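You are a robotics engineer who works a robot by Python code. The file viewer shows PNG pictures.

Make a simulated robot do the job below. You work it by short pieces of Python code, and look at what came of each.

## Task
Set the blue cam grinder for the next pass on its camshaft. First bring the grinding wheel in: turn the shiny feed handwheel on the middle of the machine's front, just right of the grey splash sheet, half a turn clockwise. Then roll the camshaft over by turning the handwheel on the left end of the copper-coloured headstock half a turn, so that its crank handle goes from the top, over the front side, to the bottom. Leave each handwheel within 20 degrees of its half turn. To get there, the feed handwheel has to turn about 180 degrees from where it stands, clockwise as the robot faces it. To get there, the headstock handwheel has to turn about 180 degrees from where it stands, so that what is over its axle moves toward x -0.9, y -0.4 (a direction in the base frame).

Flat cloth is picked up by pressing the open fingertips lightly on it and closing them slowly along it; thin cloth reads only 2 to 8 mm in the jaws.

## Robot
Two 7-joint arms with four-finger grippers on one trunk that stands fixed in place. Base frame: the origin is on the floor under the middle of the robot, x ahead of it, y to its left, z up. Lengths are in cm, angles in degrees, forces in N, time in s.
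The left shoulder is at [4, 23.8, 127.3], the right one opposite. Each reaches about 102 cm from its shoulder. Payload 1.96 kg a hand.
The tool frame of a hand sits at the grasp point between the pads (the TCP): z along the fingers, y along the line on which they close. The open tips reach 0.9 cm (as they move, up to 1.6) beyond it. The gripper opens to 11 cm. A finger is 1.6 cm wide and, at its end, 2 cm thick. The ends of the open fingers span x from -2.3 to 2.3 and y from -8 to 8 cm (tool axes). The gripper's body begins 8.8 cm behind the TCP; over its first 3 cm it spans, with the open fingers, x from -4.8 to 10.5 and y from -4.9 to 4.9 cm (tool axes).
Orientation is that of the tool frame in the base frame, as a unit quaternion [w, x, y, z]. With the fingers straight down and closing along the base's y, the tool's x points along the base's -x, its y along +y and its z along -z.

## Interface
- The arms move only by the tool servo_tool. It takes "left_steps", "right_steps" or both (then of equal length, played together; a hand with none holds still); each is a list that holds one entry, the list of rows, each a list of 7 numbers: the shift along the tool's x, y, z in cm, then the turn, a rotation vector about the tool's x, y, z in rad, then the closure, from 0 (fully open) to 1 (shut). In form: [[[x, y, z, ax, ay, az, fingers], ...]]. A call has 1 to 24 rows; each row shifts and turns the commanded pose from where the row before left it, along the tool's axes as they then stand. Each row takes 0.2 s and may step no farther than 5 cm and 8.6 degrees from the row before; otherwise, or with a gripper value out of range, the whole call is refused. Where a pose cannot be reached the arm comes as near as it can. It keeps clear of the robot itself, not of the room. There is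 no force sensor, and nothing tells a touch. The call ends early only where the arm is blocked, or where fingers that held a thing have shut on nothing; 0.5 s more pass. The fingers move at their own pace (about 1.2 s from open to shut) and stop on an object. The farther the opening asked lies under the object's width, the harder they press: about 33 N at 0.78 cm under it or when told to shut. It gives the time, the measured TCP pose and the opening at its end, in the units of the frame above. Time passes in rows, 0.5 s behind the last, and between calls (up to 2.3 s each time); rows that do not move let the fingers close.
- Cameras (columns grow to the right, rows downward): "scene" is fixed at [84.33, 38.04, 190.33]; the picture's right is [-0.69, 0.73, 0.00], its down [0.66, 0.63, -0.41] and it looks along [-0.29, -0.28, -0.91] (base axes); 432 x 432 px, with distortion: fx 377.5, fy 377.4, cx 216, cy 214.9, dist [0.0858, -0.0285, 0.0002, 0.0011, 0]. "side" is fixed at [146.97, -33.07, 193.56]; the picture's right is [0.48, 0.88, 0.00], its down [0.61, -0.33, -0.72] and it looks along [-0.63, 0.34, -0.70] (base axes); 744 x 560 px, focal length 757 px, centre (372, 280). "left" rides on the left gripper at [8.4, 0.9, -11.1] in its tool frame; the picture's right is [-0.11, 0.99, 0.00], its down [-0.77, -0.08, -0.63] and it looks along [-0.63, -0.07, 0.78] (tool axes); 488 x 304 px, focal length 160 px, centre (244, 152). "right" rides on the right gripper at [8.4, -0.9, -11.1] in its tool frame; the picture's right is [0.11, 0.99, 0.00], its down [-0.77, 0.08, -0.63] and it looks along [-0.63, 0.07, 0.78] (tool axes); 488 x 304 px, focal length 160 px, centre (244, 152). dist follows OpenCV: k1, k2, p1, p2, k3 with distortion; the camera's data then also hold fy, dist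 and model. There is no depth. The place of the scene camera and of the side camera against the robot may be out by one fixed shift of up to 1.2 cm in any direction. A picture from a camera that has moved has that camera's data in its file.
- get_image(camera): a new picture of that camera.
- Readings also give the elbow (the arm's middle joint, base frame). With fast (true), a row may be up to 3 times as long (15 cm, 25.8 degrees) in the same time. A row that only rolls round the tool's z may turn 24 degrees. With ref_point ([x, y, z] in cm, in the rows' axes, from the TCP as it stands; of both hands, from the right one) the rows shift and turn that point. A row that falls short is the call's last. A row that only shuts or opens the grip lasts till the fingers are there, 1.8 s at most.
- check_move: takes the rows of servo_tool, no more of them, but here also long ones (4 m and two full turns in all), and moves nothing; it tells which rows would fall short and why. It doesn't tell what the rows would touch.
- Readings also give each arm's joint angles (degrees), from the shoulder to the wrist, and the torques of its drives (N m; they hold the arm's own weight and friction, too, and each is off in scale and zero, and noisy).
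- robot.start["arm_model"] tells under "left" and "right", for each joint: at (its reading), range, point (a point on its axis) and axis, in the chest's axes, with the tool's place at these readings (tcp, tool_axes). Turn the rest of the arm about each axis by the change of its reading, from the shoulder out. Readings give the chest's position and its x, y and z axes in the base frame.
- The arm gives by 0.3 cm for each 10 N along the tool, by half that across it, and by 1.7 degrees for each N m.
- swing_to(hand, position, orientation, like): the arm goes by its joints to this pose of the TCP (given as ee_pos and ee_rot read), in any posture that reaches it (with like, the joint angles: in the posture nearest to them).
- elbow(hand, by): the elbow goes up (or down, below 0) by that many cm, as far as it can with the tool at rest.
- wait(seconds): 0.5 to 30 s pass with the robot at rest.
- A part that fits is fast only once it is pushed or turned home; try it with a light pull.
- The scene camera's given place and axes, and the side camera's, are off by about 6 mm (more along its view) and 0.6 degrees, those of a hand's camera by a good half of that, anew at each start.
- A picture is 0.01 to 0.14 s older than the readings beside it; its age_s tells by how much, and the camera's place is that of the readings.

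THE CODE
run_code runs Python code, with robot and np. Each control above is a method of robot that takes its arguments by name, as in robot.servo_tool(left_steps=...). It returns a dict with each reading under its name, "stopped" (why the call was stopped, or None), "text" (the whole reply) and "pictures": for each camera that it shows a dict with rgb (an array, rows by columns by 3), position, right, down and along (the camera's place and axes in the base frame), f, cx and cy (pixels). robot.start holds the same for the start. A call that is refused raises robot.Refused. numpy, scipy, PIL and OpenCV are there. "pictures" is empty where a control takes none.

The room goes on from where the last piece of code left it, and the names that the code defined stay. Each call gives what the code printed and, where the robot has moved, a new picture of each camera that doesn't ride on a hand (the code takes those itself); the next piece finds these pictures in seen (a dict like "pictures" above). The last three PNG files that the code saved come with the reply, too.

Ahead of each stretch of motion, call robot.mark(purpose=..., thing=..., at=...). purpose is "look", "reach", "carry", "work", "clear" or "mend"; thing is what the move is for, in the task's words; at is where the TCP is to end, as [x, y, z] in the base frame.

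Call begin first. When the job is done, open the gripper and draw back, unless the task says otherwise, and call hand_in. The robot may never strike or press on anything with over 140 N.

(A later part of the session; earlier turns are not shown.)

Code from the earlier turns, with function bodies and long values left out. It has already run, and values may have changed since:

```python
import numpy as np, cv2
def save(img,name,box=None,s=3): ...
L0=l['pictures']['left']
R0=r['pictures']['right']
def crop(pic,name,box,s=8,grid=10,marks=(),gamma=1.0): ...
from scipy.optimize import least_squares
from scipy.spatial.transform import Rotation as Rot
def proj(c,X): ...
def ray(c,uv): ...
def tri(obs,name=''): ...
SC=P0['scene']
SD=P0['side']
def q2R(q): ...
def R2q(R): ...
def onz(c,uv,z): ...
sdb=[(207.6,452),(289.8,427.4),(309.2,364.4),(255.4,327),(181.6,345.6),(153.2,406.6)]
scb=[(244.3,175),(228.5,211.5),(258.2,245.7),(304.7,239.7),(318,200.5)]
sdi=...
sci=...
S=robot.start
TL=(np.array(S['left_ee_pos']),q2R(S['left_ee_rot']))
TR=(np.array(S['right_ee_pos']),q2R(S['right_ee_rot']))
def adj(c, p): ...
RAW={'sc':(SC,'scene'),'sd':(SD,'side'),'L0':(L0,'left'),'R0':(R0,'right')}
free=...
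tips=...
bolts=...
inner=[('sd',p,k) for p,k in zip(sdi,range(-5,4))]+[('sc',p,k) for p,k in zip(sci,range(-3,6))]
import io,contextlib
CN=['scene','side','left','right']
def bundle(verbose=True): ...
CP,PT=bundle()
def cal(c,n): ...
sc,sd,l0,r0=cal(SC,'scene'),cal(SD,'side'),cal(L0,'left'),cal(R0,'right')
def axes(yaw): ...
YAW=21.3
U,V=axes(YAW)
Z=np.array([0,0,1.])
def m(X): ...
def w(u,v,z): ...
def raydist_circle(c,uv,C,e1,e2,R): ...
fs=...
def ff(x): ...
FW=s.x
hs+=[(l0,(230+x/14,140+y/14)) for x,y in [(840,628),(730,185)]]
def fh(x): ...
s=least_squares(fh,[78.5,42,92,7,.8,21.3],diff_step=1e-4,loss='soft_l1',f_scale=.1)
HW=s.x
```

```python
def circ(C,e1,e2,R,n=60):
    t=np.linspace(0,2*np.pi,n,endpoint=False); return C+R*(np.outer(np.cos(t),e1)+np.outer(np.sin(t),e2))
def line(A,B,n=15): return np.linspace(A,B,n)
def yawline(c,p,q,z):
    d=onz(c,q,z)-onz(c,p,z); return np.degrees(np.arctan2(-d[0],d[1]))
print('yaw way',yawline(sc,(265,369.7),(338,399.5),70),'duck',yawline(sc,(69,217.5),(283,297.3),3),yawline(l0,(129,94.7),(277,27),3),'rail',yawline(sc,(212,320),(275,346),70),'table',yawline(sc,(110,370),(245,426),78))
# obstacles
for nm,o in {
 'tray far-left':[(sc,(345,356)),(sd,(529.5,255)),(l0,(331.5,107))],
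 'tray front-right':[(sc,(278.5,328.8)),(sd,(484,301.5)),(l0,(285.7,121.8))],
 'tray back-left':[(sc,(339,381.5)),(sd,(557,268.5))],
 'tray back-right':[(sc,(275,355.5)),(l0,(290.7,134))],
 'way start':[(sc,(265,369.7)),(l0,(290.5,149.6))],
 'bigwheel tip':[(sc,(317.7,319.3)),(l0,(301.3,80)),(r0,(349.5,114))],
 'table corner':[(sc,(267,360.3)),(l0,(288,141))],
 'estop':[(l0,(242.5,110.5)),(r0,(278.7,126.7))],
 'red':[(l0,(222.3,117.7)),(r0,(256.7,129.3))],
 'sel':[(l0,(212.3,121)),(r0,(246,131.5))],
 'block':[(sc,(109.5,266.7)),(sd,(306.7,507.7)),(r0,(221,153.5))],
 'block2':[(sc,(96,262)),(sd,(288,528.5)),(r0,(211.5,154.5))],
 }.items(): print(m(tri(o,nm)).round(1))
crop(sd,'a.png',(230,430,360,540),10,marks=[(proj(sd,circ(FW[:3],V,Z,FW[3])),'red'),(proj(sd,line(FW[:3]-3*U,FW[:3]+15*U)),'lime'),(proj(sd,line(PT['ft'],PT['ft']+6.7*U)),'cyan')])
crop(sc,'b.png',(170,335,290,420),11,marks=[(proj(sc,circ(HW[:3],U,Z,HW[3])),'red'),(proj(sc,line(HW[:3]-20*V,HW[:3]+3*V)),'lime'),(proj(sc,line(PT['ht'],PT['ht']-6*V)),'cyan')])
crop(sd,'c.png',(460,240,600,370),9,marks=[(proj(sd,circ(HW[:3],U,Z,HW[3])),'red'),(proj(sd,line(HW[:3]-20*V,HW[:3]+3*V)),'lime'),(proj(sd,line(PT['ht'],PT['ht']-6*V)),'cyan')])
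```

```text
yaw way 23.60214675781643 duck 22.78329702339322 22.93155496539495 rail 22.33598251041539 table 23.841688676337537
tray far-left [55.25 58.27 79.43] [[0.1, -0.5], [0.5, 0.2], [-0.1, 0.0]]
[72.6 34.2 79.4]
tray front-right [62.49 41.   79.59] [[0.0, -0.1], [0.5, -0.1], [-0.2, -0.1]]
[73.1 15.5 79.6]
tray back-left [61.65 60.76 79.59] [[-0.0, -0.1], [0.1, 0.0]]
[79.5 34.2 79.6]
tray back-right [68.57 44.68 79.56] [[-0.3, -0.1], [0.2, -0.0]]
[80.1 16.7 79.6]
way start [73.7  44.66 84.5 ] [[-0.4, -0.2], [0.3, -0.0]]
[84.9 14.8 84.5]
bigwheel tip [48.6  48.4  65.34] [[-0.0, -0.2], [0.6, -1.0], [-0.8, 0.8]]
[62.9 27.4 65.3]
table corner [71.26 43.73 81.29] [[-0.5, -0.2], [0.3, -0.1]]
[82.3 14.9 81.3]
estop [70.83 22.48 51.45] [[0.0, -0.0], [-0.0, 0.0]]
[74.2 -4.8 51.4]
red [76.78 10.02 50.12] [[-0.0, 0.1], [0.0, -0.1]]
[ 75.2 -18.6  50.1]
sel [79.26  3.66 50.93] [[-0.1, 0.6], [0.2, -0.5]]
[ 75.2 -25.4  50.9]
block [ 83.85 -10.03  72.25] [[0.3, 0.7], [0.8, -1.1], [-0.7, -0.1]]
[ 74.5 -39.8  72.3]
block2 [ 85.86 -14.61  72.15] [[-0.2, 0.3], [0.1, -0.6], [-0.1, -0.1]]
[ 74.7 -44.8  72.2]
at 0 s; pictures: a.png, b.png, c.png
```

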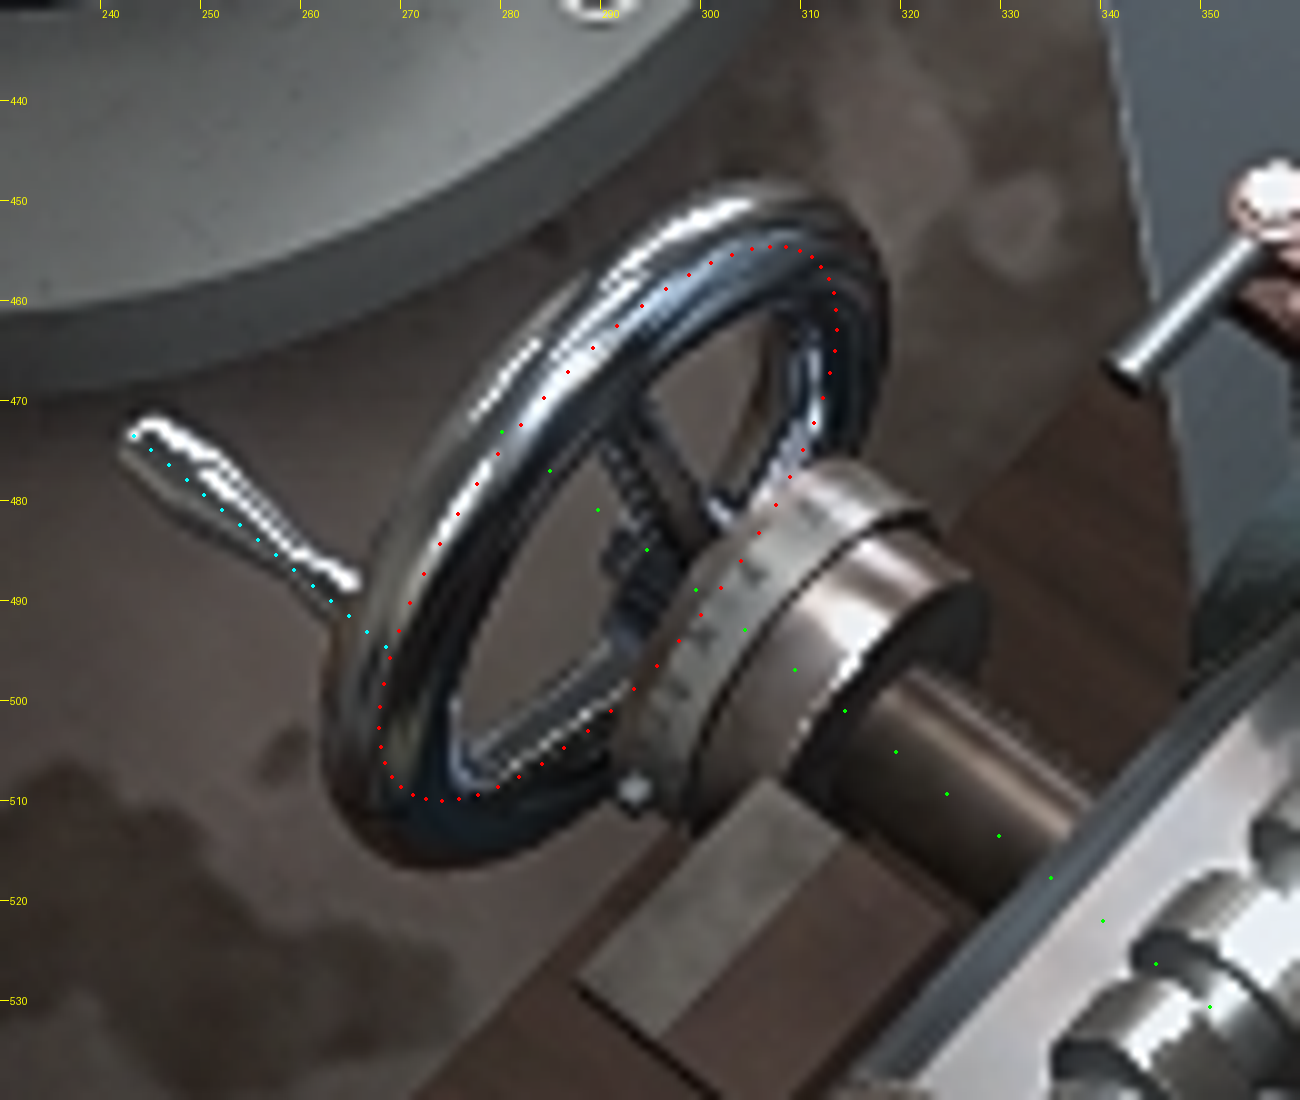

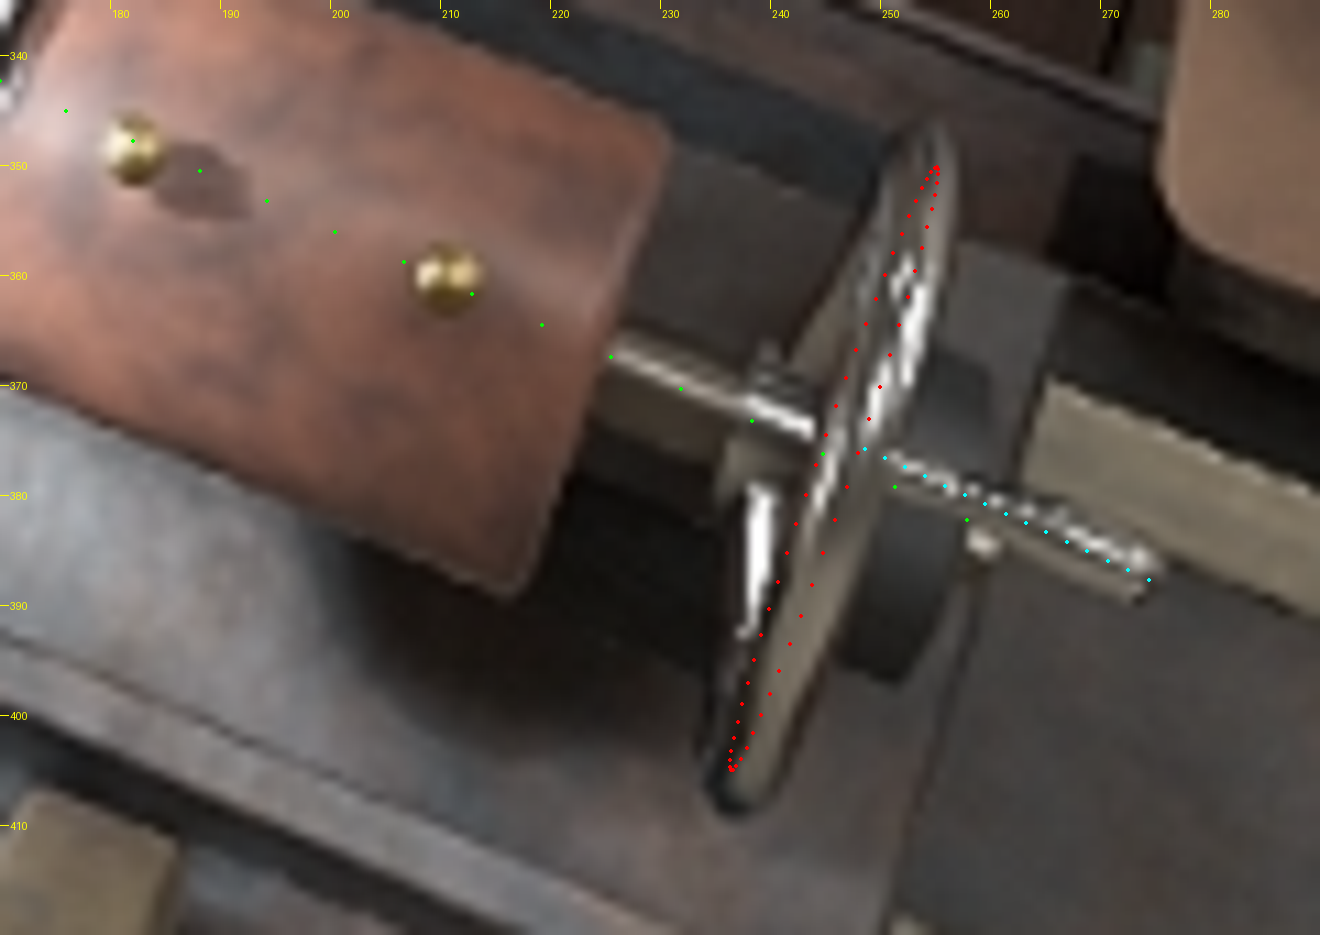

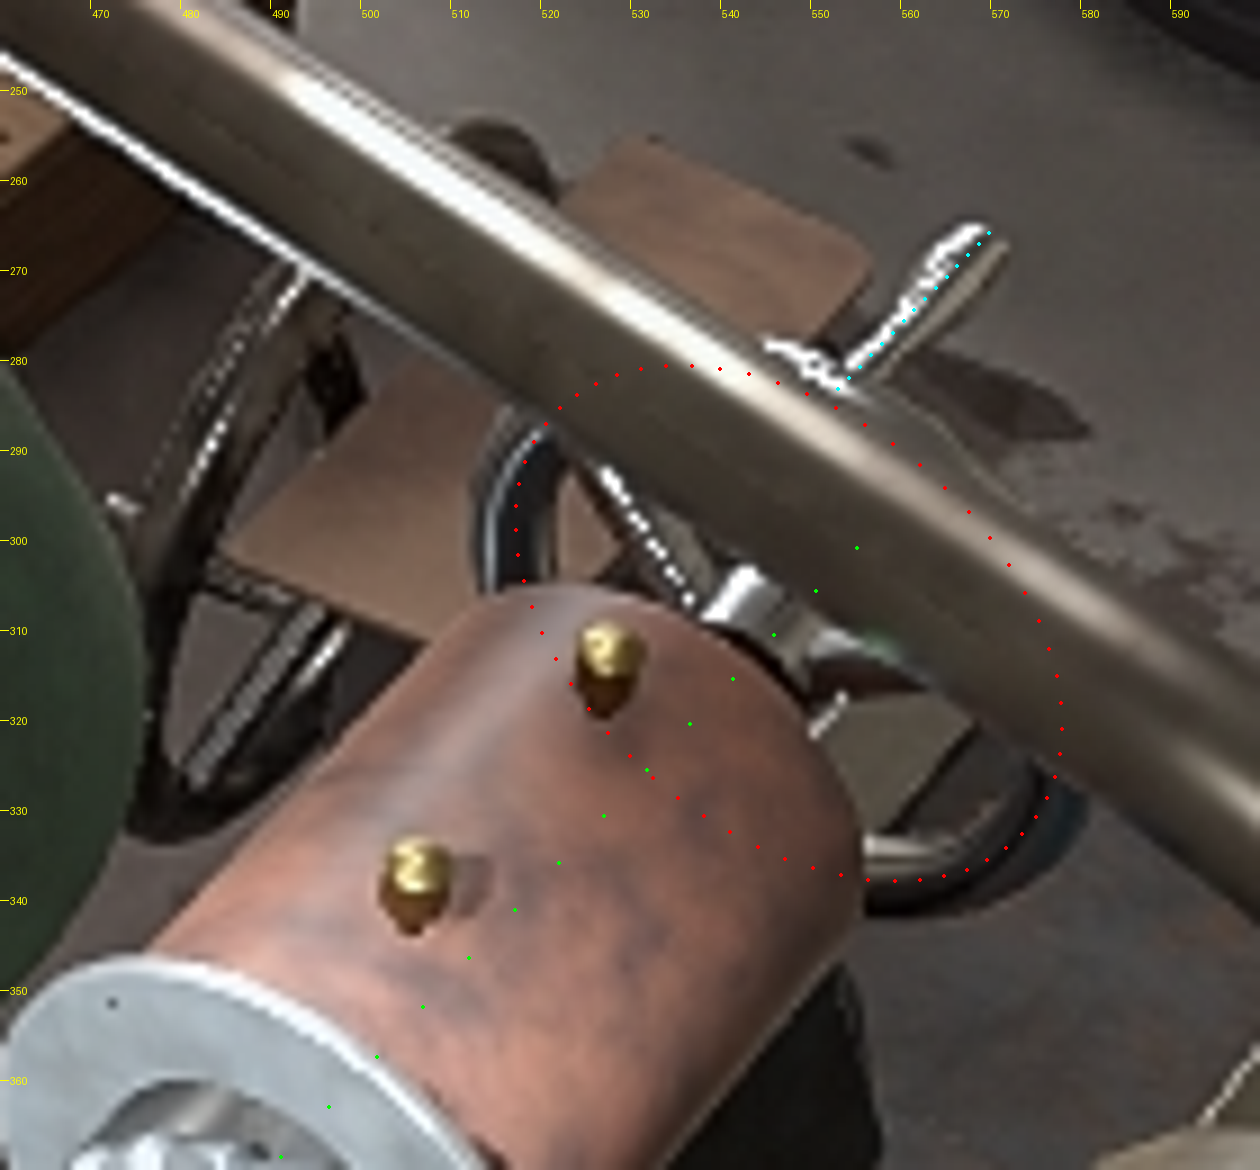

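```python
np.set_printoptions(suppress=True,precision=2)
YAW=23.0; U,V=axes(YAW)
ft=tri([(sc,(130.0,229)),(sd,(243.3,473.3)),(r0,(211.5,125.5)),(l0,(164.3,120.7))],'ft')
print('feed centre',m(FW[:3]),'tip',m(ft),'base',m(tri([(sc,(123.7,243.5)),(sd,(264.5,490))])))
print('head centre',m(HW[:3]),'tip',m(PT['ht']),'base',m(tri([(sc,(250,378)),(sd,(555.5,282))])),m(PT['o1']),m(PT['o2']))
print('lamp',m(tri([(sc,(5,276)),(sd,(415,315))])))
for z in (68,70,72,74,76,78,80,82):
    print(z,'sc ways',[m(onz(sc,p,z))[0].round(1) for p in ((265,369.7),(263,380),(251,419))],'sd',[m(onz(sd,p,z))[0].round(1) for p in ((552,319.5),(564,326),(596,361))],'l0',m(onz(l0,(300,147.4),z))[0].round(1),'table corner',m(onz(sc,(267,360.3),z)),m(onz(l0,(288,141),z)))
def frame(zv,xhint):
    zv=zv/np.linalg.norm(zv); x=xhint-zv*(xhint@zv); x/=np.linalg.norm(x); return np.stack([x,np.cross(zv,x),zv],1)
def rows_from(T0,poses,grips):
    p,R=T0; out=[]
    for (p2,R2),g in zip(poses,np.broadcast_to(grips,len(poses))):
        out.append([float(v) for v in np.r_[R.T@(p2-p),Rot.from_matrix(R.T@R2).as_rotvec(),g]]); p,R=p2,R2
    return out
FC=m(FW[:3]); FR=6.2; FPHI=28
def feedpose(phi,d,t=58,s=5.2,off=1.0,back=0):
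    rad=lambda a: -V*np.cos(np.radians(a))+Z*np.sin(np.radians(a))
    H=w(*FC)+FR*rad(phi)-s*U
    R=frame(U*np.cos(np.radians(t))-rad(d)*np.sin(np.radians(t)),-U)
    return H+R[:,2]*(off-back),R
ps=[feedpose(FPHI,140,back=8),feedpose(FPHI,140)]+[feedpose(FPHI-180*k,140-75*k) for k in np.linspace(0,1,13)[1:]]+[feedpose(FPHI-180,65,back=12)]
print(ps[0],ps[1][0])
print(robot.check_move(right_steps=[rows_from(TR,ps,0.5)])['text'])
HC=m(HW[:3]); HR=6.6; HPHI=90
def headpose(phi,e,t=60,s=4.8,off=1.0,back=0):
    rad=lambda a: -U*np.cos(np.radians(a))+Z*np.sin(np.radians(a))
    H=w(*HC)+HR*rad(phi)+s*V
    R=frame(-V*np.cos(np.radians(t))-rad(e)*np.sin(np.radians(t)),V)
    return H+R[:,2]*(off-back),R
ps=[headpose(90,55,back=8),headpose(90,55)]+[headpose(90-180*k,55) for k in np.linspace(0,1,13)[1:]]+[headpose(-90,55,back=12)]
print(ps[0],np.degrees(Rot.from_matrix(TL[1].T@ps[0][1]).magnitude()))
print(robot.check_move(left_steps=[rows_from(TL,ps,0.5)])['text'])
```

```text
ft [ 70.18 -17.06  68.52] [[0.4, -0.0], [-0.3, 0.5], [0.1, 0.2], [-0.2, 0.0]]
 [ 75.17 -14.77  68.39] [[0.0, -0.3], [0.4, 0.2]]
feed centre [ 64.82 -37.63  65.59] tip [ 57.94 -43.13  68.52] base [ 63.42 -42.97  68.39]
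 [78.72 42.57 98.64] [[0.0, -0.2], [0.2, 0.1]]
head centre [88.92  7.95 91.73] tip [89.   14.02 98.47] base [89.09  8.43 98.64] [88.87 -7.95 98.18] [88.84 -0.93 98.18]
 [ 96.91   1.09 127.89] [[0.3, -1.8], [2.3, 1.0]]
lamp [ 89.63 -36.86 127.89]
68 sc ways [np.float64(84.1), np.float64(86.9), np.float64(97.5)] sd [np.float64(83.4), np.float64(86.5), np.float64(96.6)] l0 99.8 table corner [81.41 13.86 68.  ] [92.9  13.09 68.  ]
70 sc ways [np.float64(84.2), np.float64(87.0), np.float64(97.4)] sd [np.float64(84.0), np.float64(87.0), np.float64(97.1)] l0 98.1 table corner [81.6  13.67 70.  ] [91.36 12.96 70.  ]
72 sc ways [np.float64(84.4), np.float64(87.1), np.float64(97.3)] sd [np.float64(84.7), np.float64(87.6), np.float64(97.5)] l0 96.3 table corner [81.79 13.47 72.  ] [89.82 12.84 72.  ]
74 sc ways [np.float64(84.5), np.float64(87.2), np.float64(97.3)] sd [np.float64(85.3), np.float64(88.2), np.float64(97.9)] l0 94.6 table corner [81.98 13.28 74.  ] [88.28 12.72 74.  ]
76 sc ways [np.float64(84.7), np.float64(87.3), np.float64(97.2)] sd [np.float64(85.9), np.float64(88.8), np.float64(98.3)] l0 92.9 table corner [82.18 13.08 76.  ] [86.74 12.59 76.  ]
78 sc ways [np.float64(84.8), np.float64(87.4), np.float64(97.1)] sd [np.float64(86.5), np.float64(89.4), np.float64(98.7)] l0 91.2 table corner [82.37 12.89 78.  ] [85.2  12.47 78.  ]
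80 sc ways [np.float64(85.0), np.float64(87.5), np.float64(97.1)] sd [np.float64(87.2), np.float64(89.9), np.float64(99.2)] l0 89.4 table corner [82.56 12.69 80.  ] [83.66 12.34 80.  ]
82 sc ways [np.float64(85.1), np.float64(87.6), np.float64(97.0)] sd [np.float64(87.8), np.float64(90.5), np.float64(99.6)] l0 87.7 table corner [82.75 12.5  82.  ] [82.11 12.22 82.  ]
(array([ 66.53, -13.65,  72.32]), array([[-0.62, -0.25,  0.74],
       [-0.71,  0.59, -0.39],
       [-0.34, -0.77, -0.55]])) [ 72.46 -16.77  67.96]
right hand would fall short: row 1, 2, 3 (row 1: joint 3, 5 at its end (1 is at the shoulder); short by 8.3 cm and 9.0 degrees; another posture of the arm reaches the last pose)
(array([ 72.3 ,  48.34, 103.3 ]), array([[-0.07,  0.75,  0.65],
       [ 0.91,  0.32, -0.27],
       [-0.41,  0.57, -0.71]])) 94.20314143277196
left hand would fall short: row 1, 2, 3, 4, 5, 6, 15 (row 1: joint 3, 7 at its end (1 is at the shoulder); short by 23.1 cm and 43.0 degrees; another posture of the arm reaches the last pose)
at 0 s; pictures: scene, side
```

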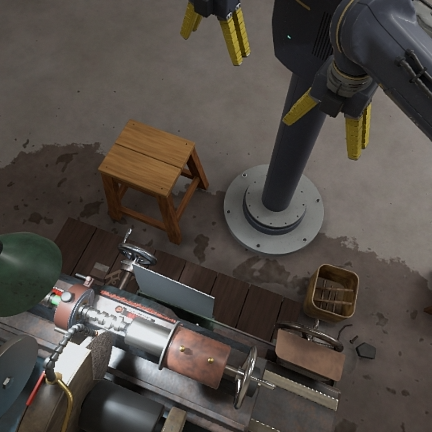

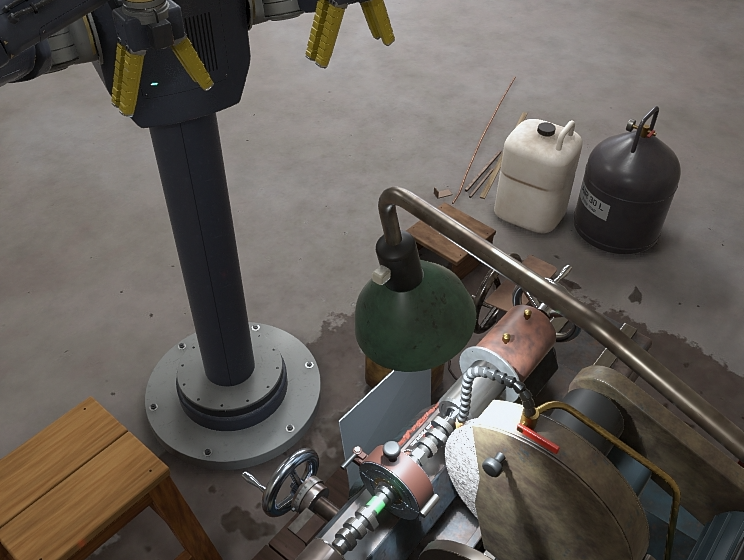

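```python
AM=robot.start['arm_model']; CH=np.array([0,0,127.3])
def fk(h,q):
    a=AM[h]; R=np.eye(3); t=np.zeros(3); pts=[]; axs=[]
    for i in range(7):
        p=R@np.array(a['point'][i])+t; ax=R@np.array(a['axis'][i]); ax/=np.linalg.norm(ax); pts.append(p+CH); axs.append(ax)
        Q=Rot.from_rotvec(ax*np.radians(q[i]-a['at'][i])).as_matrix(); R=Q@R; t=Q@(t-p)+p
    return R@np.array(a['tcp'])+t+CH, R@np.array(a['tool_axes']).T, np.array(pts), np.array(axs)
def ik(h,T,q0,it=60):
    q=np.array(q0,float); rg=np.array(AM[h]['range'])
    for _ in range(it):
        p,R,pts,axs=fk(h,q); e=np.r_[(T[0]-p)/30,Rot.from_matrix(T[1]@R.T).as_rotvec()]
        if np.linalg.norm(e)<1e-3: break
        J=np.r_[np.cross(axs,p-pts).T/30,axs.T]
        dq=np.degrees(J.T@np.linalg.solve(J@J.T+1e-3*np.eye(6),e)); dq*=min(1,15/np.abs(dq).max())
        q=np.clip(q+dq,rg[:,0],rg[:,1])
    return q,np.linalg.norm(e)
def interp(A,B,k): return A[0]+(B[0]-A[0])*k, A[1]@Rot.from_rotvec(Rot.from_matrix(A[1].T@B[1]).as_rotvec()*k).as_matrix()
for t in (45,58,68):
  for d0,d1 in ((120,60),(105,55),(90,60),(90,90),(75,45),(60,60)):
    ps=[feedpose(FPHI,d0,t,back=8),feedpose(FPHI,d0,t)]+[feedpose(FPHI-180*k,d0+(d1-d0)*k,t) for k in np.linspace(0,1,13)[1:]]+[feedpose(FPHI-180,d1,t,back=12)]
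    print(t,d0,d1,robot.check_move(right_steps=[rows_from(TR,ps,0.5)])['text'][:200])
r=robot.check_move(right_steps=[rows_from(TR,ps,0.5)]); print(r.keys())
rng=np.random.default_rng(0)
def sols(h,T,n=30):
    rg=np.array(AM[h]['range']); out=[]
    for _ in range(n):
        q,e=ik(h,T,rng.uniform(rg[:,0],rg[:,1]))
        if e<2e-3: out.append(q)
    for q in sorted(out,key=lambda q:(q[5]>0,q[2])): print(q.round(),fk(h,q)[2][3].round())
print('feed'); sols('right',feedpose(FPHI,90))
print('head'); sols('left',headpose(90,55))
```

```text
45 120 60 right hand would fall short: row 1, 2, 3, 4, 5, 6, 7, 8, 9, 10, 11, 12, 13, 14, 15 (row 1: joint 3, 5 at its end (1 is at the shoulder); short by 19.4 cm and 19.0 degrees; another posture of the arm r
45 105 55 right hand would fall short: row 1, 2, 3, 4, 5, 6, 7, 8, 9, 10, 11, 12, 13, 14, 15 (row 1: joint 5 at its end (1 is at the shoulder); short by 19.2 cm and 16.0 degrees; another posture of the arm reac
45 90 60 right hand would fall short: row 1, 2, 3, 4 (row 1: joint 5 at its end (1 is at the shoulder); short by 14.7 cm and 11.0 degrees; another posture of the arm reaches the last pose)
45 90 90 right hand would fall short: row 1, 2, 3, 4, 5, 6, 7, 8, 9, 10, 11, 12, 13, 14, 15 (row 1: joint 5 at its end (1 is at the shoulder); short by 14.7 cm and 11.0 degrees; another posture of the arm reac
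45 75 45 every row is in reach
45 60 60 every row is in reach
58 120 60 right hand would fall short: row 1 (row 1: joint 3, 5 at its end (1 is at the shoulder); short by 2.4 cm and 2.0 degrees; another posture of the arm reaches the last pose)
58 105 55 right hand would fall short: row 1 (row 1: joint 5 at its end (1 is at the shoulder); short by 0.3 cm and 0.0 degrees; another posture of the arm reaches the last pose)
58 90 60 right hand would fall short: row 6, 7, 8, 9, 10, 11, 12, 13, 14, 15 (row 6: joint 7 at its end (1 is at the shoulder); short by 0.3 cm and 0.0 degrees; another posture of the arm reaches the last pose
58 90 90 right hand would fall short: row 15 (row 15: joint 5 at its end (1 is at the shoulder); short by 2.0 cm and 0.0 degrees; another posture of the arm reaches the last pose)
58 75 45 right hand would fall short: row 3, 4, 5, 6, 7, 8, 9, 10, 11, 12, 13, 14, 15 (row 3: joint 7 at its end (1 is at the shoulder); short by 1.5 cm and 3.0 degrees; another posture of the arm reaches the 
58 60 60 right hand would fall short: row 1, 2, 3, 4, 5, 6, 7, 8, 9, 10, 11, 12, 13, 14, 15 (row 1: joint 7 at its end (1 is at the shoulder); short by 6.2 cm and 4.0 degrees; another posture of the arm reache
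68 120 60 right hand would fall short: row 10, 11, 12, 13, 14, 15 (row 10: joint 7 at its end (1 is at the shoulder); short by 1.7 cm and 5.0 degrees; another posture of the arm reaches the last pose)
68 105 55 right hand would fall short: row 7, 8, 9, 10, 11, 12, 13, 14, 15 (row 7: joint 7 at its end (1 is at the shoulder); short by 1.2 cm and 3.0 degrees; another posture of the arm reaches the last pose)
68 90 60 right hand would fall short: row 5, 6, 7, 8, 9, 10, 11, 12, 13, 14, 15 (row 5: joint 7 at its end (1 is at the shoulder); short by 1.6 cm and 3.0 degrees; another posture of the arm reaches the last p
68 90 90 every row is in reach
68 75 45 right hand would fall short: row 1, 2, 3, 4, 5, 6, 7, 8, 9, 10, 11, 12, 13, 14, 15 (row 1: joint 7 at its end (1 is at the shoulder); short by 0.3 cm and 0.0 degrees; another posture of the arm reache
68 60 60 right hand would fall short: row 1, 2, 3, 4, 5, 6, 7, 8, 9, 10, 11, 12, 13, 14, 15 (row 1: joint 7 at its end (1 is at the shoulder); short by 11.0 cm and 6.0 degrees; another posture of the arm reach
dict_keys(['stopped', 'text', 'right hand would fall short', 'pictures'])
feed
[  78.   15. -145.   65.   34.  -15.  101.] [ 46. -33. 115.]
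[ 49.  25. -77.  65.  55. -47.  40.] [ 36. -40. 100.]
[ 28.   7. -18.  65.  39. -69.   8.] [ 27. -28.  90.]
[ 27.  -8.   9.  65.  26. -74. -11.] [ 27. -19.  90.]
[ 27.  -8.  10.  65.  26. -74. -11.] [ 27. -18.  90.]
[ 28. -11.  16.  65.  23. -75. -16.] [ 27. -16.  90.]
[  78.  -19.  147.   65.  -37.  -37. -110.] [ 45. -11. 116.]
[  47.   25.  -73.   65. -151.   48. -168.] [ 35. -40. 100.]
[  44.   24.  -67.   65. -153.   51. -172.] [ 34. -39.  98.]
[  44.   24.  -67.   65. -153.   51. -172.] [ 34. -39.  98.]
[  35.   18.  -44.   65. -164.   60.  171.] [ 30. -35.  94.]
[  35.   18.  -44.   65. -164.   60.  171.] [ 30. -35.  94.]
[ 29. -15.  24.  65. 156.  75. 116.] [ 28. -14.  91.]
head
[  99.   53. -129.   75.  124.  -20.  -67.] [ 32.  58. 130.]
[  48.    8.   36.   75.   53. -115.  -70.] [ 38.  32. 100.]
[  56.   -0.   54.   75.   38. -118.  -83.] [ 42.  26. 104.]
[ 102.   51. -136.   75.  -53.   16.   95.] [ 33.  57. 131.]
[  73.   58.  -83.   75. -102.   41.  107.] [ 29.  59. 120.]
[  41.   31.   -1.   75. -160.   92.   71.] [ 31.  47. 101.]
[  41.   28.    3.   75. -164.   96.   67.] [ 32.  45. 100.]
[ 46.  11.  30.  75. 164. 113.  40.] [ 37.  34. 100.]
[ 46.  11.  30.  75. 164. 113.  40.] [ 37.  34. 100.]
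[ 62.  -3.  63.  75. 131. 116.  11.] [ 44.  24. 107.]
[101.   2. 133.  75.  96.  74. -11.] [ 48.  28. 133.]
at 0 s; pictures: scene, side
```

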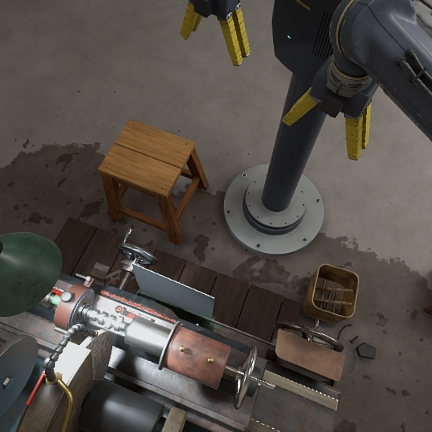

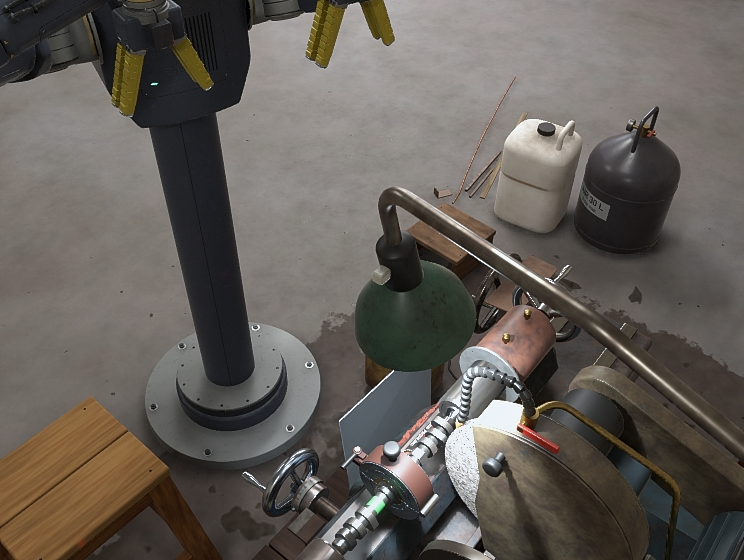

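```python
qR=np.array(S['right_joint angles']); qL=np.array(S['left_joint angles'])
def simswing(h,q0,q1):
    for k in np.linspace(0,1,9):
        p,R,pts,_=fk(h,q0+(q1-q0)*k); print(round(k,2),'tcp',p.round(),'uvz',m(p).round(),'z',R[:,2],'x',R[:,0],'wrist',pts[5].round(),'elbow',pts[3].round())
def simpath(h,q,ps):
    for T in ps:
        q,e=ik(h,T,q); print(q.round(),round(e,3),fk(h,q)[2][3].round())
    return q
pre=feedpose(FPHI,130,back=9)
q1,e=ik('right',pre,[49,25,-77,65,55,-47,40]); print(q1,e); simswing('right',qR,q1)
simpath('right',q1,[feedpose(FPHI,130)]+[feedpose(FPHI-180*k,130-65*k) for k in np.linspace(0,1,9)[1:]]+[feedpose(FPHI-180,65,back=12)])
pre=headpose(90,55,back=9)
for seed in ([70,55,-75,80,100,-45,-50],[73,58,-83,75,-102,41,107]):
    q1,e=ik('left',pre,seed); print(q1,e); simswing('left',qL,q1)
    simpath('left',q1,[headpose(90-180*k,55) for k in np.linspace(0,1,9)]+[headpose(-90,55,back=12)])
```

```text
[ 43.69  20.78 -79.89  85.64  27.19 -97.85  68.72] 5.881254774747497e-05
0.0 tcp [ 35. -10. 128.] uvz [ 28. -23. 128.] z [ 0.  0. -1.] x [-0.99 -0.15 -0.  ] wrist [ 35. -10. 151.] elbow [ 41. -43. 142.]
0.12 tcp [ 35.  -1. 126.] uvz [ 32. -15. 126.] z [-0.26  0.34 -0.91] x [-0.95  0.07  0.3 ] wrist [ 41.  -9. 147.] elbow [ 43. -42. 137.]
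0.25 tcp [ 37.   7. 127.] uvz [ 36.  -8. 127.] z [-0.43  0.67 -0.6 ] x [-0.65  0.23  0.72] wrist [ 47.  -8. 141.] elbow [ 45. -41. 131.]
0.38 tcp [ 43.  13. 130.] uvz [ 44.  -5. 130.] z [-0.36  0.91 -0.19] x [-0.04  0.19  0.98] wrist [ 51.  -8. 134.] elbow [ 45. -41. 125.]
0.5 tcp [ 54.  15. 129.] uvz [ 56.  -7. 129.] z [-0.01  0.99  0.12] x [ 0.6  -0.09  0.79] wrist [ 54.  -7. 126.] elbow [ 45. -40. 119.]
0.62 tcp [ 66.  13. 121.] uvz [ 66. -14. 121.] z [0.46 0.87 0.17] x [ 0.84 -0.49  0.22] wrist [ 56.  -7. 117.] elbow [ 43. -39. 113.]
0.75 tcp [ 74.   6. 106.] uvz [ 71. -24. 106.] z [ 0.82  0.56 -0.07] x [ 0.51 -0.79 -0.33] wrist [ 56.  -7. 107.] elbow [ 41. -38. 107.]
0.88 tcp [74. -4. 88.] uvz [ 67. -33.  88.] z [ 0.9   0.14 -0.42] x [-0.12 -0.83 -0.54] wrist [54. -7. 98.] elbow [ 38. -37. 102.]
1.0 tcp [ 66. -14.  74.] uvz [ 55. -39.  74.] z [ 0.7  -0.29 -0.65] x [-0.65 -0.64 -0.41] wrist [50. -7. 88.] elbow [ 34. -36.  97.]
[ 47.  16. -85.  64.  22. -77.  64.] 0.0 [ 36. -33.  98.]
[ 47.  17. -85.  61.  24. -66.  62.] 0.0 [ 36. -34.  98.]
[ 47.  17. -85.  58.  28. -56.  58.] 0.0 [ 36. -34.  98.]
[ 47.  17. -86.  54.  33. -46.  54.] 0.0 [ 36. -33.  98.]
[ 47.  16. -86.  50.  40. -38.  48.] 0.0 [ 36. -33.  98.]
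[ 47.  16. -87.  49.  51. -32.  40.] 0.001 [ 36. -32.  98.]
[ 48.  16. -89.  48.  65. -27.  31.] 0.001 [ 36. -33.  98.]
[ 48.  16. -89.  50.  81. -25.  20.] 0.001 [ 36. -33.  99.]
[ 48.  18. -86.  51.  97. -27.   8.] 0.0 [ 36. -34.  98.]
[ 56.  35. -94.  81.  77. -27.  39.] 0.0 [ 35. -47. 106.]
[ 72.72  67.19 -76.34  87.97  98.64 -49.7  -44.46] 4.309257387415912e-06
0.0 tcp [ 39.  22. 130.] uvz [ 44.   6. 130.] z [-0. -0. -1.] x [-0.99 -0.15  0.  ] wrist [ 39.  22. 153.] elbow [ 34.  54. 139.]
0.12 tcp [ 38.  18. 130.] uvz [ 42.   2. 130.] z [-0.25 -0.31 -0.92] x [-0.95 -0.12  0.29] wrist [ 43.  25. 151.] elbow [ 34.  55. 136.]
0.25 tcp [ 38.  13. 133.] uvz [ 40.  -2. 133.] z [-0.42 -0.66 -0.62] x [-0.78 -0.08  0.61] wrist [ 47.  28. 148.] elbow [ 33.  57. 134.]
0.38 tcp [ 43.  11. 140.] uvz [ 44.  -6. 140.] z [-0.36 -0.91 -0.17] x [-0.46  0.02  0.89] wrist [ 51.  32. 144.] elbow [ 32.  58. 131.]
0.5 tcp [ 53.  14. 145.] uvz [ 55.  -8. 145.] z [-0.03 -0.97  0.23] x [-0.03  0.23  0.97] wrist [ 54.  36. 140.] elbow [ 31.  59. 129.]
0.62 tcp [ 66.  22. 143.] uvz [ 70.  -6. 143.] z [ 0.45 -0.82  0.36] x [0.34 0.53 0.78] wrist [ 56.  40. 135.] elbow [ 29.  60. 127.]
0.75 tcp [ 76.  33. 133.] uvz [ 83.   0. 133.] z [ 0.83 -0.55  0.14] x [0.48 0.81 0.34] wrist [ 57.  45. 130.] elbow [ 27.  61. 125.]
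0.88 tcp [ 78.  42. 118.] uvz [ 88.   9. 118.] z [ 0.9  -0.32 -0.3 ] x [ 0.3   0.95 -0.12] wrist [ 58.  50. 125.] elbow [ 26.  62. 123.]
1.0 tcp [ 72.  49. 104.] uvz [ 85.  17. 104.] z [ 0.65 -0.27 -0.71] x [-0.07  0.91 -0.41] wrist [ 57.  55. 120.] elbow [ 23.  63. 122.]
[ 69.  57. -77.  75.  97. -45. -51.] 0.001 [ 29.  59. 119.]
[ 68.  60. -78.  81.  93. -43. -45.] 0.0 [ 28.  60. 119.]
[ 67.  62. -79.  86.  88. -41. -41.] 0.0 [ 26.  61. 118.]
[ 65.  62. -79.  88.  84. -38. -38.] 0.0 [ 26.  61. 118.]
[ 62.  62. -80.  87.  81. -35. -38.] 0.0 [ 25.  61. 117.]
[ 61.  60. -80.  84.  82. -33. -41.] 0.0 [ 26.  60. 116.]
[ 60.  57. -80.  78.  86. -30. -48.] 0.0 [ 27.  59. 114.]
[ 59.  54. -80.  71.  93. -30. -57.] 0.0 [ 29.  58. 113.]
[ 60.  51. -78.  64. 101. -31. -66.] 0.0 [ 31.  56. 113.]
[ 64.  67. -81.  86.  94. -34. -51.] 0.0 [ 23.  63. 119.]
[  77.86   67.55  -83.7    87.95 -104.63   46.69  110.51] 3.2923858423716375e-06
0.0 tcp [ 39.  22. 130.] uvz [ 44.   6. 130.] z [-0. -0. -1.] x [-0.99 -0.15  0.  ] wrist [ 39.  22. 153.] elbow [ 34.  54. 139.]
0.12 tcp [ 44.  22. 128.] uvz [ 49.   3. 128.] z [ 0.03 -0.13 -0.99] x [-0.76 -0.65  0.06] wrist [ 43.  25. 151.] elbow [ 34.  55. 137.]
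0.25 tcp [ 49.  23. 126.] uvz [ 54.   2. 126.] z [ 0.09 -0.24 -0.97] x [-0.29 -0.94  0.21] wrist [ 47.  28. 148.] elbow [ 33.  57. 134.]
0.38 tcp [ 55.  24. 123.] uvz [ 60.   1. 123.] z [ 0.16 -0.33 -0.93] x [ 0.28 -0.89  0.36] wrist [ 51.  32. 144.] elbow [ 32.  58. 132.]
0.5 tcp [ 60.  27. 119.] uvz [ 66.   2. 119.] z [ 0.25 -0.38 -0.89] x [ 0.74 -0.51  0.43] wrist [ 54.  36. 140.] elbow [ 31.  59. 130.]
0.62 tcp [ 64.  31. 116.] uvz [ 71.   3. 116.] z [ 0.35 -0.41 -0.84] x [0.93 0.05 0.36] wrist [ 56.  40. 135.] elbow [ 29.  60. 128.]
0.75 tcp [ 68.  36. 112.] uvz [ 76.   7. 112.] z [ 0.46 -0.39 -0.8 ] x [0.79 0.59 0.16] wrist [ 57.  45. 130.] elbow [ 27.  62. 126.]
0.88 tcp [ 70.  42. 108.] uvz [ 81.  11. 108.] z [ 0.56 -0.34 -0.76] x [ 0.4   0.91 -0.12] wrist [ 58.  50. 125.] elbow [ 26.  63. 125.]
1.0 tcp [ 72.  49. 104.] uvz [ 85.  17. 104.] z [ 0.65 -0.27 -0.71] x [-0.07  0.91 -0.41] wrist [ 57.  55. 120.] elbow [ 24.  63. 123.]
[  73.   58.  -84.   75. -102.   41.  107.] 0.0 [ 29.  59. 120.]
[  73.   60.  -85.   81. -106.   40.  114.] 0.0 [ 28.  61. 120.]
[  71.   62.  -86.   86. -111.   38.  120.] 0.0 [ 27.  61. 120.]
[  69.   62.  -86.   88. -114.   35.  124.] 0.0 [ 26.  62. 119.]
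[  67.   62.  -86.   87. -115.   32.  126.] 0.0 [ 26.  61. 118.]
[  65.   60.  -87.   84. -113.   30.  124.] 0.0 [ 27.  61. 117.]
[  64.   58.  -87.   78. -107.   27.  119.] 0.0 [ 28.  59. 116.]
[ 63.  55. -86.  71. -99.  27. 109.] 0.0 [ 29.  58. 115.]
[ 63.  51. -84.  64. -90.  29.  98.] 0.0 [ 31.  56. 114.]
[  69.   67.  -89.   86. -101.   31.  112.] 0.0 [ 23.  63. 120.]
at 0 s; pictures: none, as the robot has not moved
```

```python
def ikfix(h,T,q0,q3):
    q=np.array(q0,float); q[2]=q3; idx=[0,1,3,4,5,6]
    for _ in range(40):
        p,R,pts,axs=fk(h,q); e=np.r_[(T[0]-p)/30,Rot.from_matrix(T[1]@R.T).as_rotvec()]
        if np.linalg.norm(e)<1e-3: break
        J=np.r_[np.cross(axs,p-pts).T/30,axs.T][:,idx]
        dq=np.degrees(J.T@np.linalg.solve(J@J.T+1e-4*np.eye(6),e)); dq*=min(1,15/np.abs(dq).max()); q[idx]+=dq
    return q,np.linalg.norm(e)
for t in (58,66):
  for phi,back in ((28,8),(28,0),(-30,0),(-90,0),(-152,0),(-152,10)):
    for d in (60,75,90,105,120):
        s=''
        for q3 in (-70,-90,-110,-130):
            q,e=ikfix('right',feedpose(phi,d,t,back=back),[55,25,-90,65,-145,45,-155],q3); s+=f' | {q3}: {q[4]:.0f} {q[5]:.0f} {q[6]:.0f}'+('' if e<2e-3 else '!')
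        print(t,phi,back,d,s)
```

```text
58 28 8 60  | -70: -95 45 -198 | -90: -75 34 -200 | -110: -47 25 -212 | -130: -4 20 -240
58 28 8 75  | -70: -129 48 -175 | -90: -120 36 -164 | -110: -113 24 -152 | -130: -110 10 -135
58 28 8 90  | -70: -158 61 -165 | -90: -152 51 -149 | -110: -150 42 -132 | -130: -152 32 -109
58 28 8 105  | -70: -181 76 -166 | -90: -175 69 -149 | -110: -169 62 -132 | -130: -165 54 -113
58 28 8 120  | -70: -203 89 -172 | -90: -194 86 -156 | -110: -185 82 -140 | -130: -175 74 -122
58 28 0 60  | -70: -89 44 -210 | -90: -65 35 -213 | -110: -35 28 -225 | -130: 2 27 -246
58 28 0 75  | -70: -122 42 -185 | -90: -108 31 -177 | -110: -92 20 -172 | -130: -57 8 -186
58 28 0 90  | -70: -152 50 -170 | -90: -145 41 -155 | -110: -140 32 -138 | -130: -141 22 -115
58 28 0 105  | -70: -176 61 -165 | -90: -169 55 -150 | -110: -163 49 -133 | -130: -159 41 -114
58 28 0 120  | -70: -197 71 -167 | -90: -188 69 -152 | -110: -179 65 -138 | -130: -170 59 -122
58 -30 0 60  | -70: -74 46 -232 | -90: -50 41 -236 | -110: -24 39 -243 | -130: 2 39 -252
58 -30 0 75  | -70: -110 36 -198 | -90: -91 27 -195 | -110: -65 18 -200 | -130: -17 12 -228
58 -30 0 90  | -70: -147 40 -173 | -90: -140 32 -159 | -110: -134 24 -142 | -130: -135 15 -119
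58 -30 0 105  | -70: -175 50 -163 | -90: -168 46 -148 | -110: -162 40 -131 | -130: -158 35 -113
58 -30 0 120  | -70: -197 59 -161 | -90: -188 59 -147 | -110: -179 56 -134 | -130: -169 52 -119
58 -90 0 60  | -70: -73 42 -232 | -90: -49 37 -236 | -110: -22 35 -243 | -130: 5 35 -253
58 -90 0 75  | -70: -115 33 -193 | -90: -97 24 -188 | -110: -73 15 -190 | -130: -20 8 -222
58 -90 0 90  | -70: -154 38 -168 | -90: -147 32 -152 | -110: -142 25 -134 | -130: -144 17 -110
58 -90 0 105  | -70: -181 49 -159 | -90: -173 46 -144 | -110: -166 42 -128 | -130: -160 36 -111
58 -90 0 120  | -70: -202 58 -156 | -90: -192 58 -144 | -110: -181 56 -132 | -130: -169 53 -119
58 -152 0 60  | -70: -97 35 -200 | -90: -73 26 -201 | -110: -38 18 -217 | -130: 14 16 -252
58 -152 0 75  | -70: -136 39 -172 | -90: -127 28 -158 | -110: -121 18 -141 | -130: -132 7 -108
58 -152 0 90  | -70: -165 49 -160 | -90: -159 43 -143 | -110: -155 35 -125 | -130: -154 28 -102
58 -152 0 105  | -70: -188 61 -159 | -90: -179 58 -143 | -110: -171 53 -128 | -130: -163 47 -110
58 -152 0 120  | -70: -206 70 -161 | -90: -195 71 -148 | -110: -183 68 -135 | -130: -171 63 -120
58 -152 10 60  | -70: -111 39 -181 | -90: -97 26 -175 | -110: -75 13 -178 | -130: 25 6 -260
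58 -152 10 75  | -70: -147 50 -160 | -90: -143 39 -143 | -110: -144 29 -122 | -130: -159 19 -88
58 -152 10 90  | -70: -173 67 -158 | -90: -168 59 -140 | -110: -165 51 -121 | -130: -165 43 -98
58 -152 10 105  | -70: -195 83 -163 | -90: -186 79 -146 | -110: -178 73 -128 | -130: -171 65 -108
58 -152 10 120  | -70: -215 94 -171 | -90: -204 95 -156 | -110: -192 91 -139 | -130: -178 84 -120
66 28 8 60  | -70: -97 58 -205 | -90: -77 48 -205 | -110: -53 39 -212 | -130: -22 33 -227
66 28 8 75  | -70: -126 60 -183 | -90: -112 47 -176 | -110: -97 34 -171 | -130: -75 21 -173
66 28 8 90  | -70: -153 70 -173 | -90: -143 59 -160 | -110: -134 47 -146 | -130: -127 34 -131
66 28 8 105  | -70: -177 85 -173 | -90: -167 76 -157 | -110: -157 66 -142 | -130: -148 54 -125
66 28 8 120  | -70: -200 97 -178 | -90: -187 93 -162 | -110: -174 85 -146 | -130: -162 74 -129
66 28 0 60  | -70: -93 56 -215 | -90: -70 48 -216 | -110: -45 41 -223 | -130: -16 38 -234
66 28 0 75  | -70: -121 53 -192 | -90: -104 42 -186 | -110: -83 31 -185 | -130: -53 21 -195
66 28 0 90  | -70: -149 59 -178 | -90: -136 49 -166 | -110: -125 38 -155 | -130: -113 26 -143
66 28 0 105  | -70: -172 69 -173 | -90: -161 62 -159 | -110: -151 53 -145 | -130: -141 43 -130
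66 28 0 120  | -70: -193 79 -173 | -90: -181 75 -159 | -110: -169 69 -146 | -130: -156 61 -131
66 -30 0 60  | -70: -79 59 -240! | -90: -55 65 -251! | -110: -36 52 -240! | -130: -15 56 -245!
66 -30 0 75  | -70: -111 47 -204 | -90: -91 39 -202 | -110: -67 31 -204 | -130: -36 25 -215
66 -30 0 90  | -70: -144 50 -182 | -90: -130 41 -171 | -110: -116 32 -162 | -130: -100 22 -155
66 -30 0 105  | -70: -170 58 -171 | -90: -159 52 -158 | -110: -148 45 -146 | -130: -137 37 -132
66 -30 0 120  | -70: -192 66 -167 | -90: -180 64 -156 | -110: -167 60 -144 | -130: -154 53 -131
66 -90 0 60  | -70: -81 51 -232! | -90: -57 51 -238! | -110: -35 48 -239! | -130: -12 49 -243!
66 -90 0 75  | -70: -114 43 -200 | -90: -94 35 -197 | -110: -70 28 -199 | -130: -39 22 -210
66 -90 0 90  | -70: -149 47 -177 | -90: -136 40 -166 | -110: -122 31 -156 | -130: -108 22 -147
66 -90 0 105  | -70: -175 56 -167 | -90: -163 52 -155 | -110: -151 46 -142 | -130: -139 38 -130
66 -90 0 120  | -70: -196 64 -163 | -90: -183 63 -153 | -110: -169 59 -142 | -130: -154 54 -131
66 -152 0 60  | -70: -98 47 -205 | -90: -76 38 -206 | -110: -48 31 -214 | -130: -13 27 -230
66 -152 0 75  | -70: -132 48 -181 | -90: -117 38 -172 | -110: -100 27 -166 | -130: -75 16 -167
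66 -152 0 90  | -70: -160 57 -169 | -90: -148 49 -156 | -110: -137 40 -142 | -130: -127 29 -127
66 -152 0 105  | -70: -182 68 -166 | -90: -170 63 -152 | -110: -158 56 -138 | -130: -146 47 -124
66 -152 0 120  | -70: -202 77 -167 | -90: -188 75 -155 | -110: -173 71 -142 | -130: -158 64 -129
66 -152 10 60  | -70: -108 51 -189 | -90: -90 39 -187 | -110: -66 27 -191 | -130: -24 18 -216
66 -152 10 75  | -70: -140 60 -170 | -90: -130 47 -158 | -110: -121 34 -145 | -130: -114 19 -129
66 -152 10 90  | -70: -167 75 -165 | -90: -157 65 -149 | -110: -148 53 -133 | -130: -143 41 -114
66 -152 10 105  | -70: -190 91 -169 | -90: -177 84 -152 | -110: -166 74 -135 | -130: -155 62 -117
66 -152 10 120  | -70: -212 102 -177 | -90: -197 100 -161 | -110: -181 93 -143 | -130: -164 82 -125
at 0 s; pictures: none, as the robot has not moved
```

```python
def ontool(c,T,uv,x):
    o=T[1].T@(c['position']-T[0]); d=T[1].T@ray(c,uv); return o+d*(x-o[0])/d[0]
crop(l0,'a.png',(110,100,410,270),6,gamma=0.8)
for p in [(527,392),(545,460),(575,715),(590,735),(487,400),(485,715),(450,402),(378,728),(970,340),(950,440),(920,680),(930,678),(1005,345),(1012,685),(1052,342),(1155,690),(985,343),(975,680)]:
    print(p,ontool(l0,TL,np.array(p)/3,2.3),ontool(l0,TL,np.array(p)/3,0.7))
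for t in (60,63,66):
  for d0,d1 in ((110,85),(105,85),(100,85),(100,80),(95,95),(95,85),(90,90)):
    ps=[feedpose(FPHI,d0,t,back=7),feedpose(FPHI,d0,t)]+[feedpose(FPHI-180*k,d0+(d1-d0)*k,t) for k in np.linspace(0,1,13)[1:]]+[feedpose(FPHI-180,d1,t,back=14)]
    print(t,d0,d1,robot.check_move(right_steps=[rows_from(TR,ps,0.5)])['text'][:150])
```

```text
(527, 392) [ 2.3  -5.33 -0.18] [ 0.7  -6.96  2.73]
(545, 460) [ 2.3  -3.88 -3.22] [ 0.7  -5.12 -1.11]
(575, 715) [ 2.3  -1.82 -8.52] [ 0.7  -2.52 -7.82]
(590, 735) [ 2.3  -1.57 -8.76] [ 0.7  -2.21 -8.12]
(487, 400) [ 2.3  -6.34 -0.4 ] [ 0.7  -8.24  2.45]
(485, 715) [ 2.3  -3.02 -8.46] [ 0.7  -4.04 -7.75]
(450, 402) [ 2.3  -7.41 -0.32] [ 0.7  -9.59  2.56]
(378, 728) [ 2.3  -4.41 -8.56] [ 0.7  -5.8  -7.87]
(970, 340) [2.3  6.27 0.28] [0.7  7.72 3.31]
(950, 440) [ 2.3  4.4 -3.7] [ 0.7   5.35 -1.73]
(920, 680) [ 2.3   2.46 -8.3 ] [ 0.7   2.9  -7.55]
(930, 678) [ 2.3   2.59 -8.28] [ 0.7   3.06 -7.52]
(1005, 345) [ 2.3   6.95 -0.16] [0.7  8.58 2.76]
(1012, 685) [ 2.3   3.5  -8.42] [ 0.7   4.21 -7.69]
(1052, 342) [ 2.3   8.03 -0.24] [0.7  9.95 2.66]
(1155, 690) [ 2.3   5.03 -8.55] [ 0.7   6.14 -7.86]
(985, 343) [2.3  6.55 0.05] [0.7  8.07 3.02]
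(975, 680) [ 2.3   3.1  -8.34] [ 0.7   3.71 -7.59]
60 110 85 every row is in reach
60 105 85 every row is in reach
60 100 85 every row is in reach
60 100 80 every row is in reach
60 95 95 every row is in reach
60 95 85 every row is in reach
60 90 90 every row is in reach
63 110 85 every row is in reach
63 105 85 every row is in reach
63 100 85 every row is in reach
63 100 80 every row is in reach
63 95 95 every row is in reach
63 95 85 every row is in reach
63 90 90 every row is in reach
66 110 85 every row is in reach
66 105 85 every row is in reach
66 100 85 every row is in reach
66 100 80 every row is in reach
66 95 95 every row is in reach
66 95 85 every row is in reach
66 90 90 every row is in reach
at 0 s; pictures: scene, side, a.png
```

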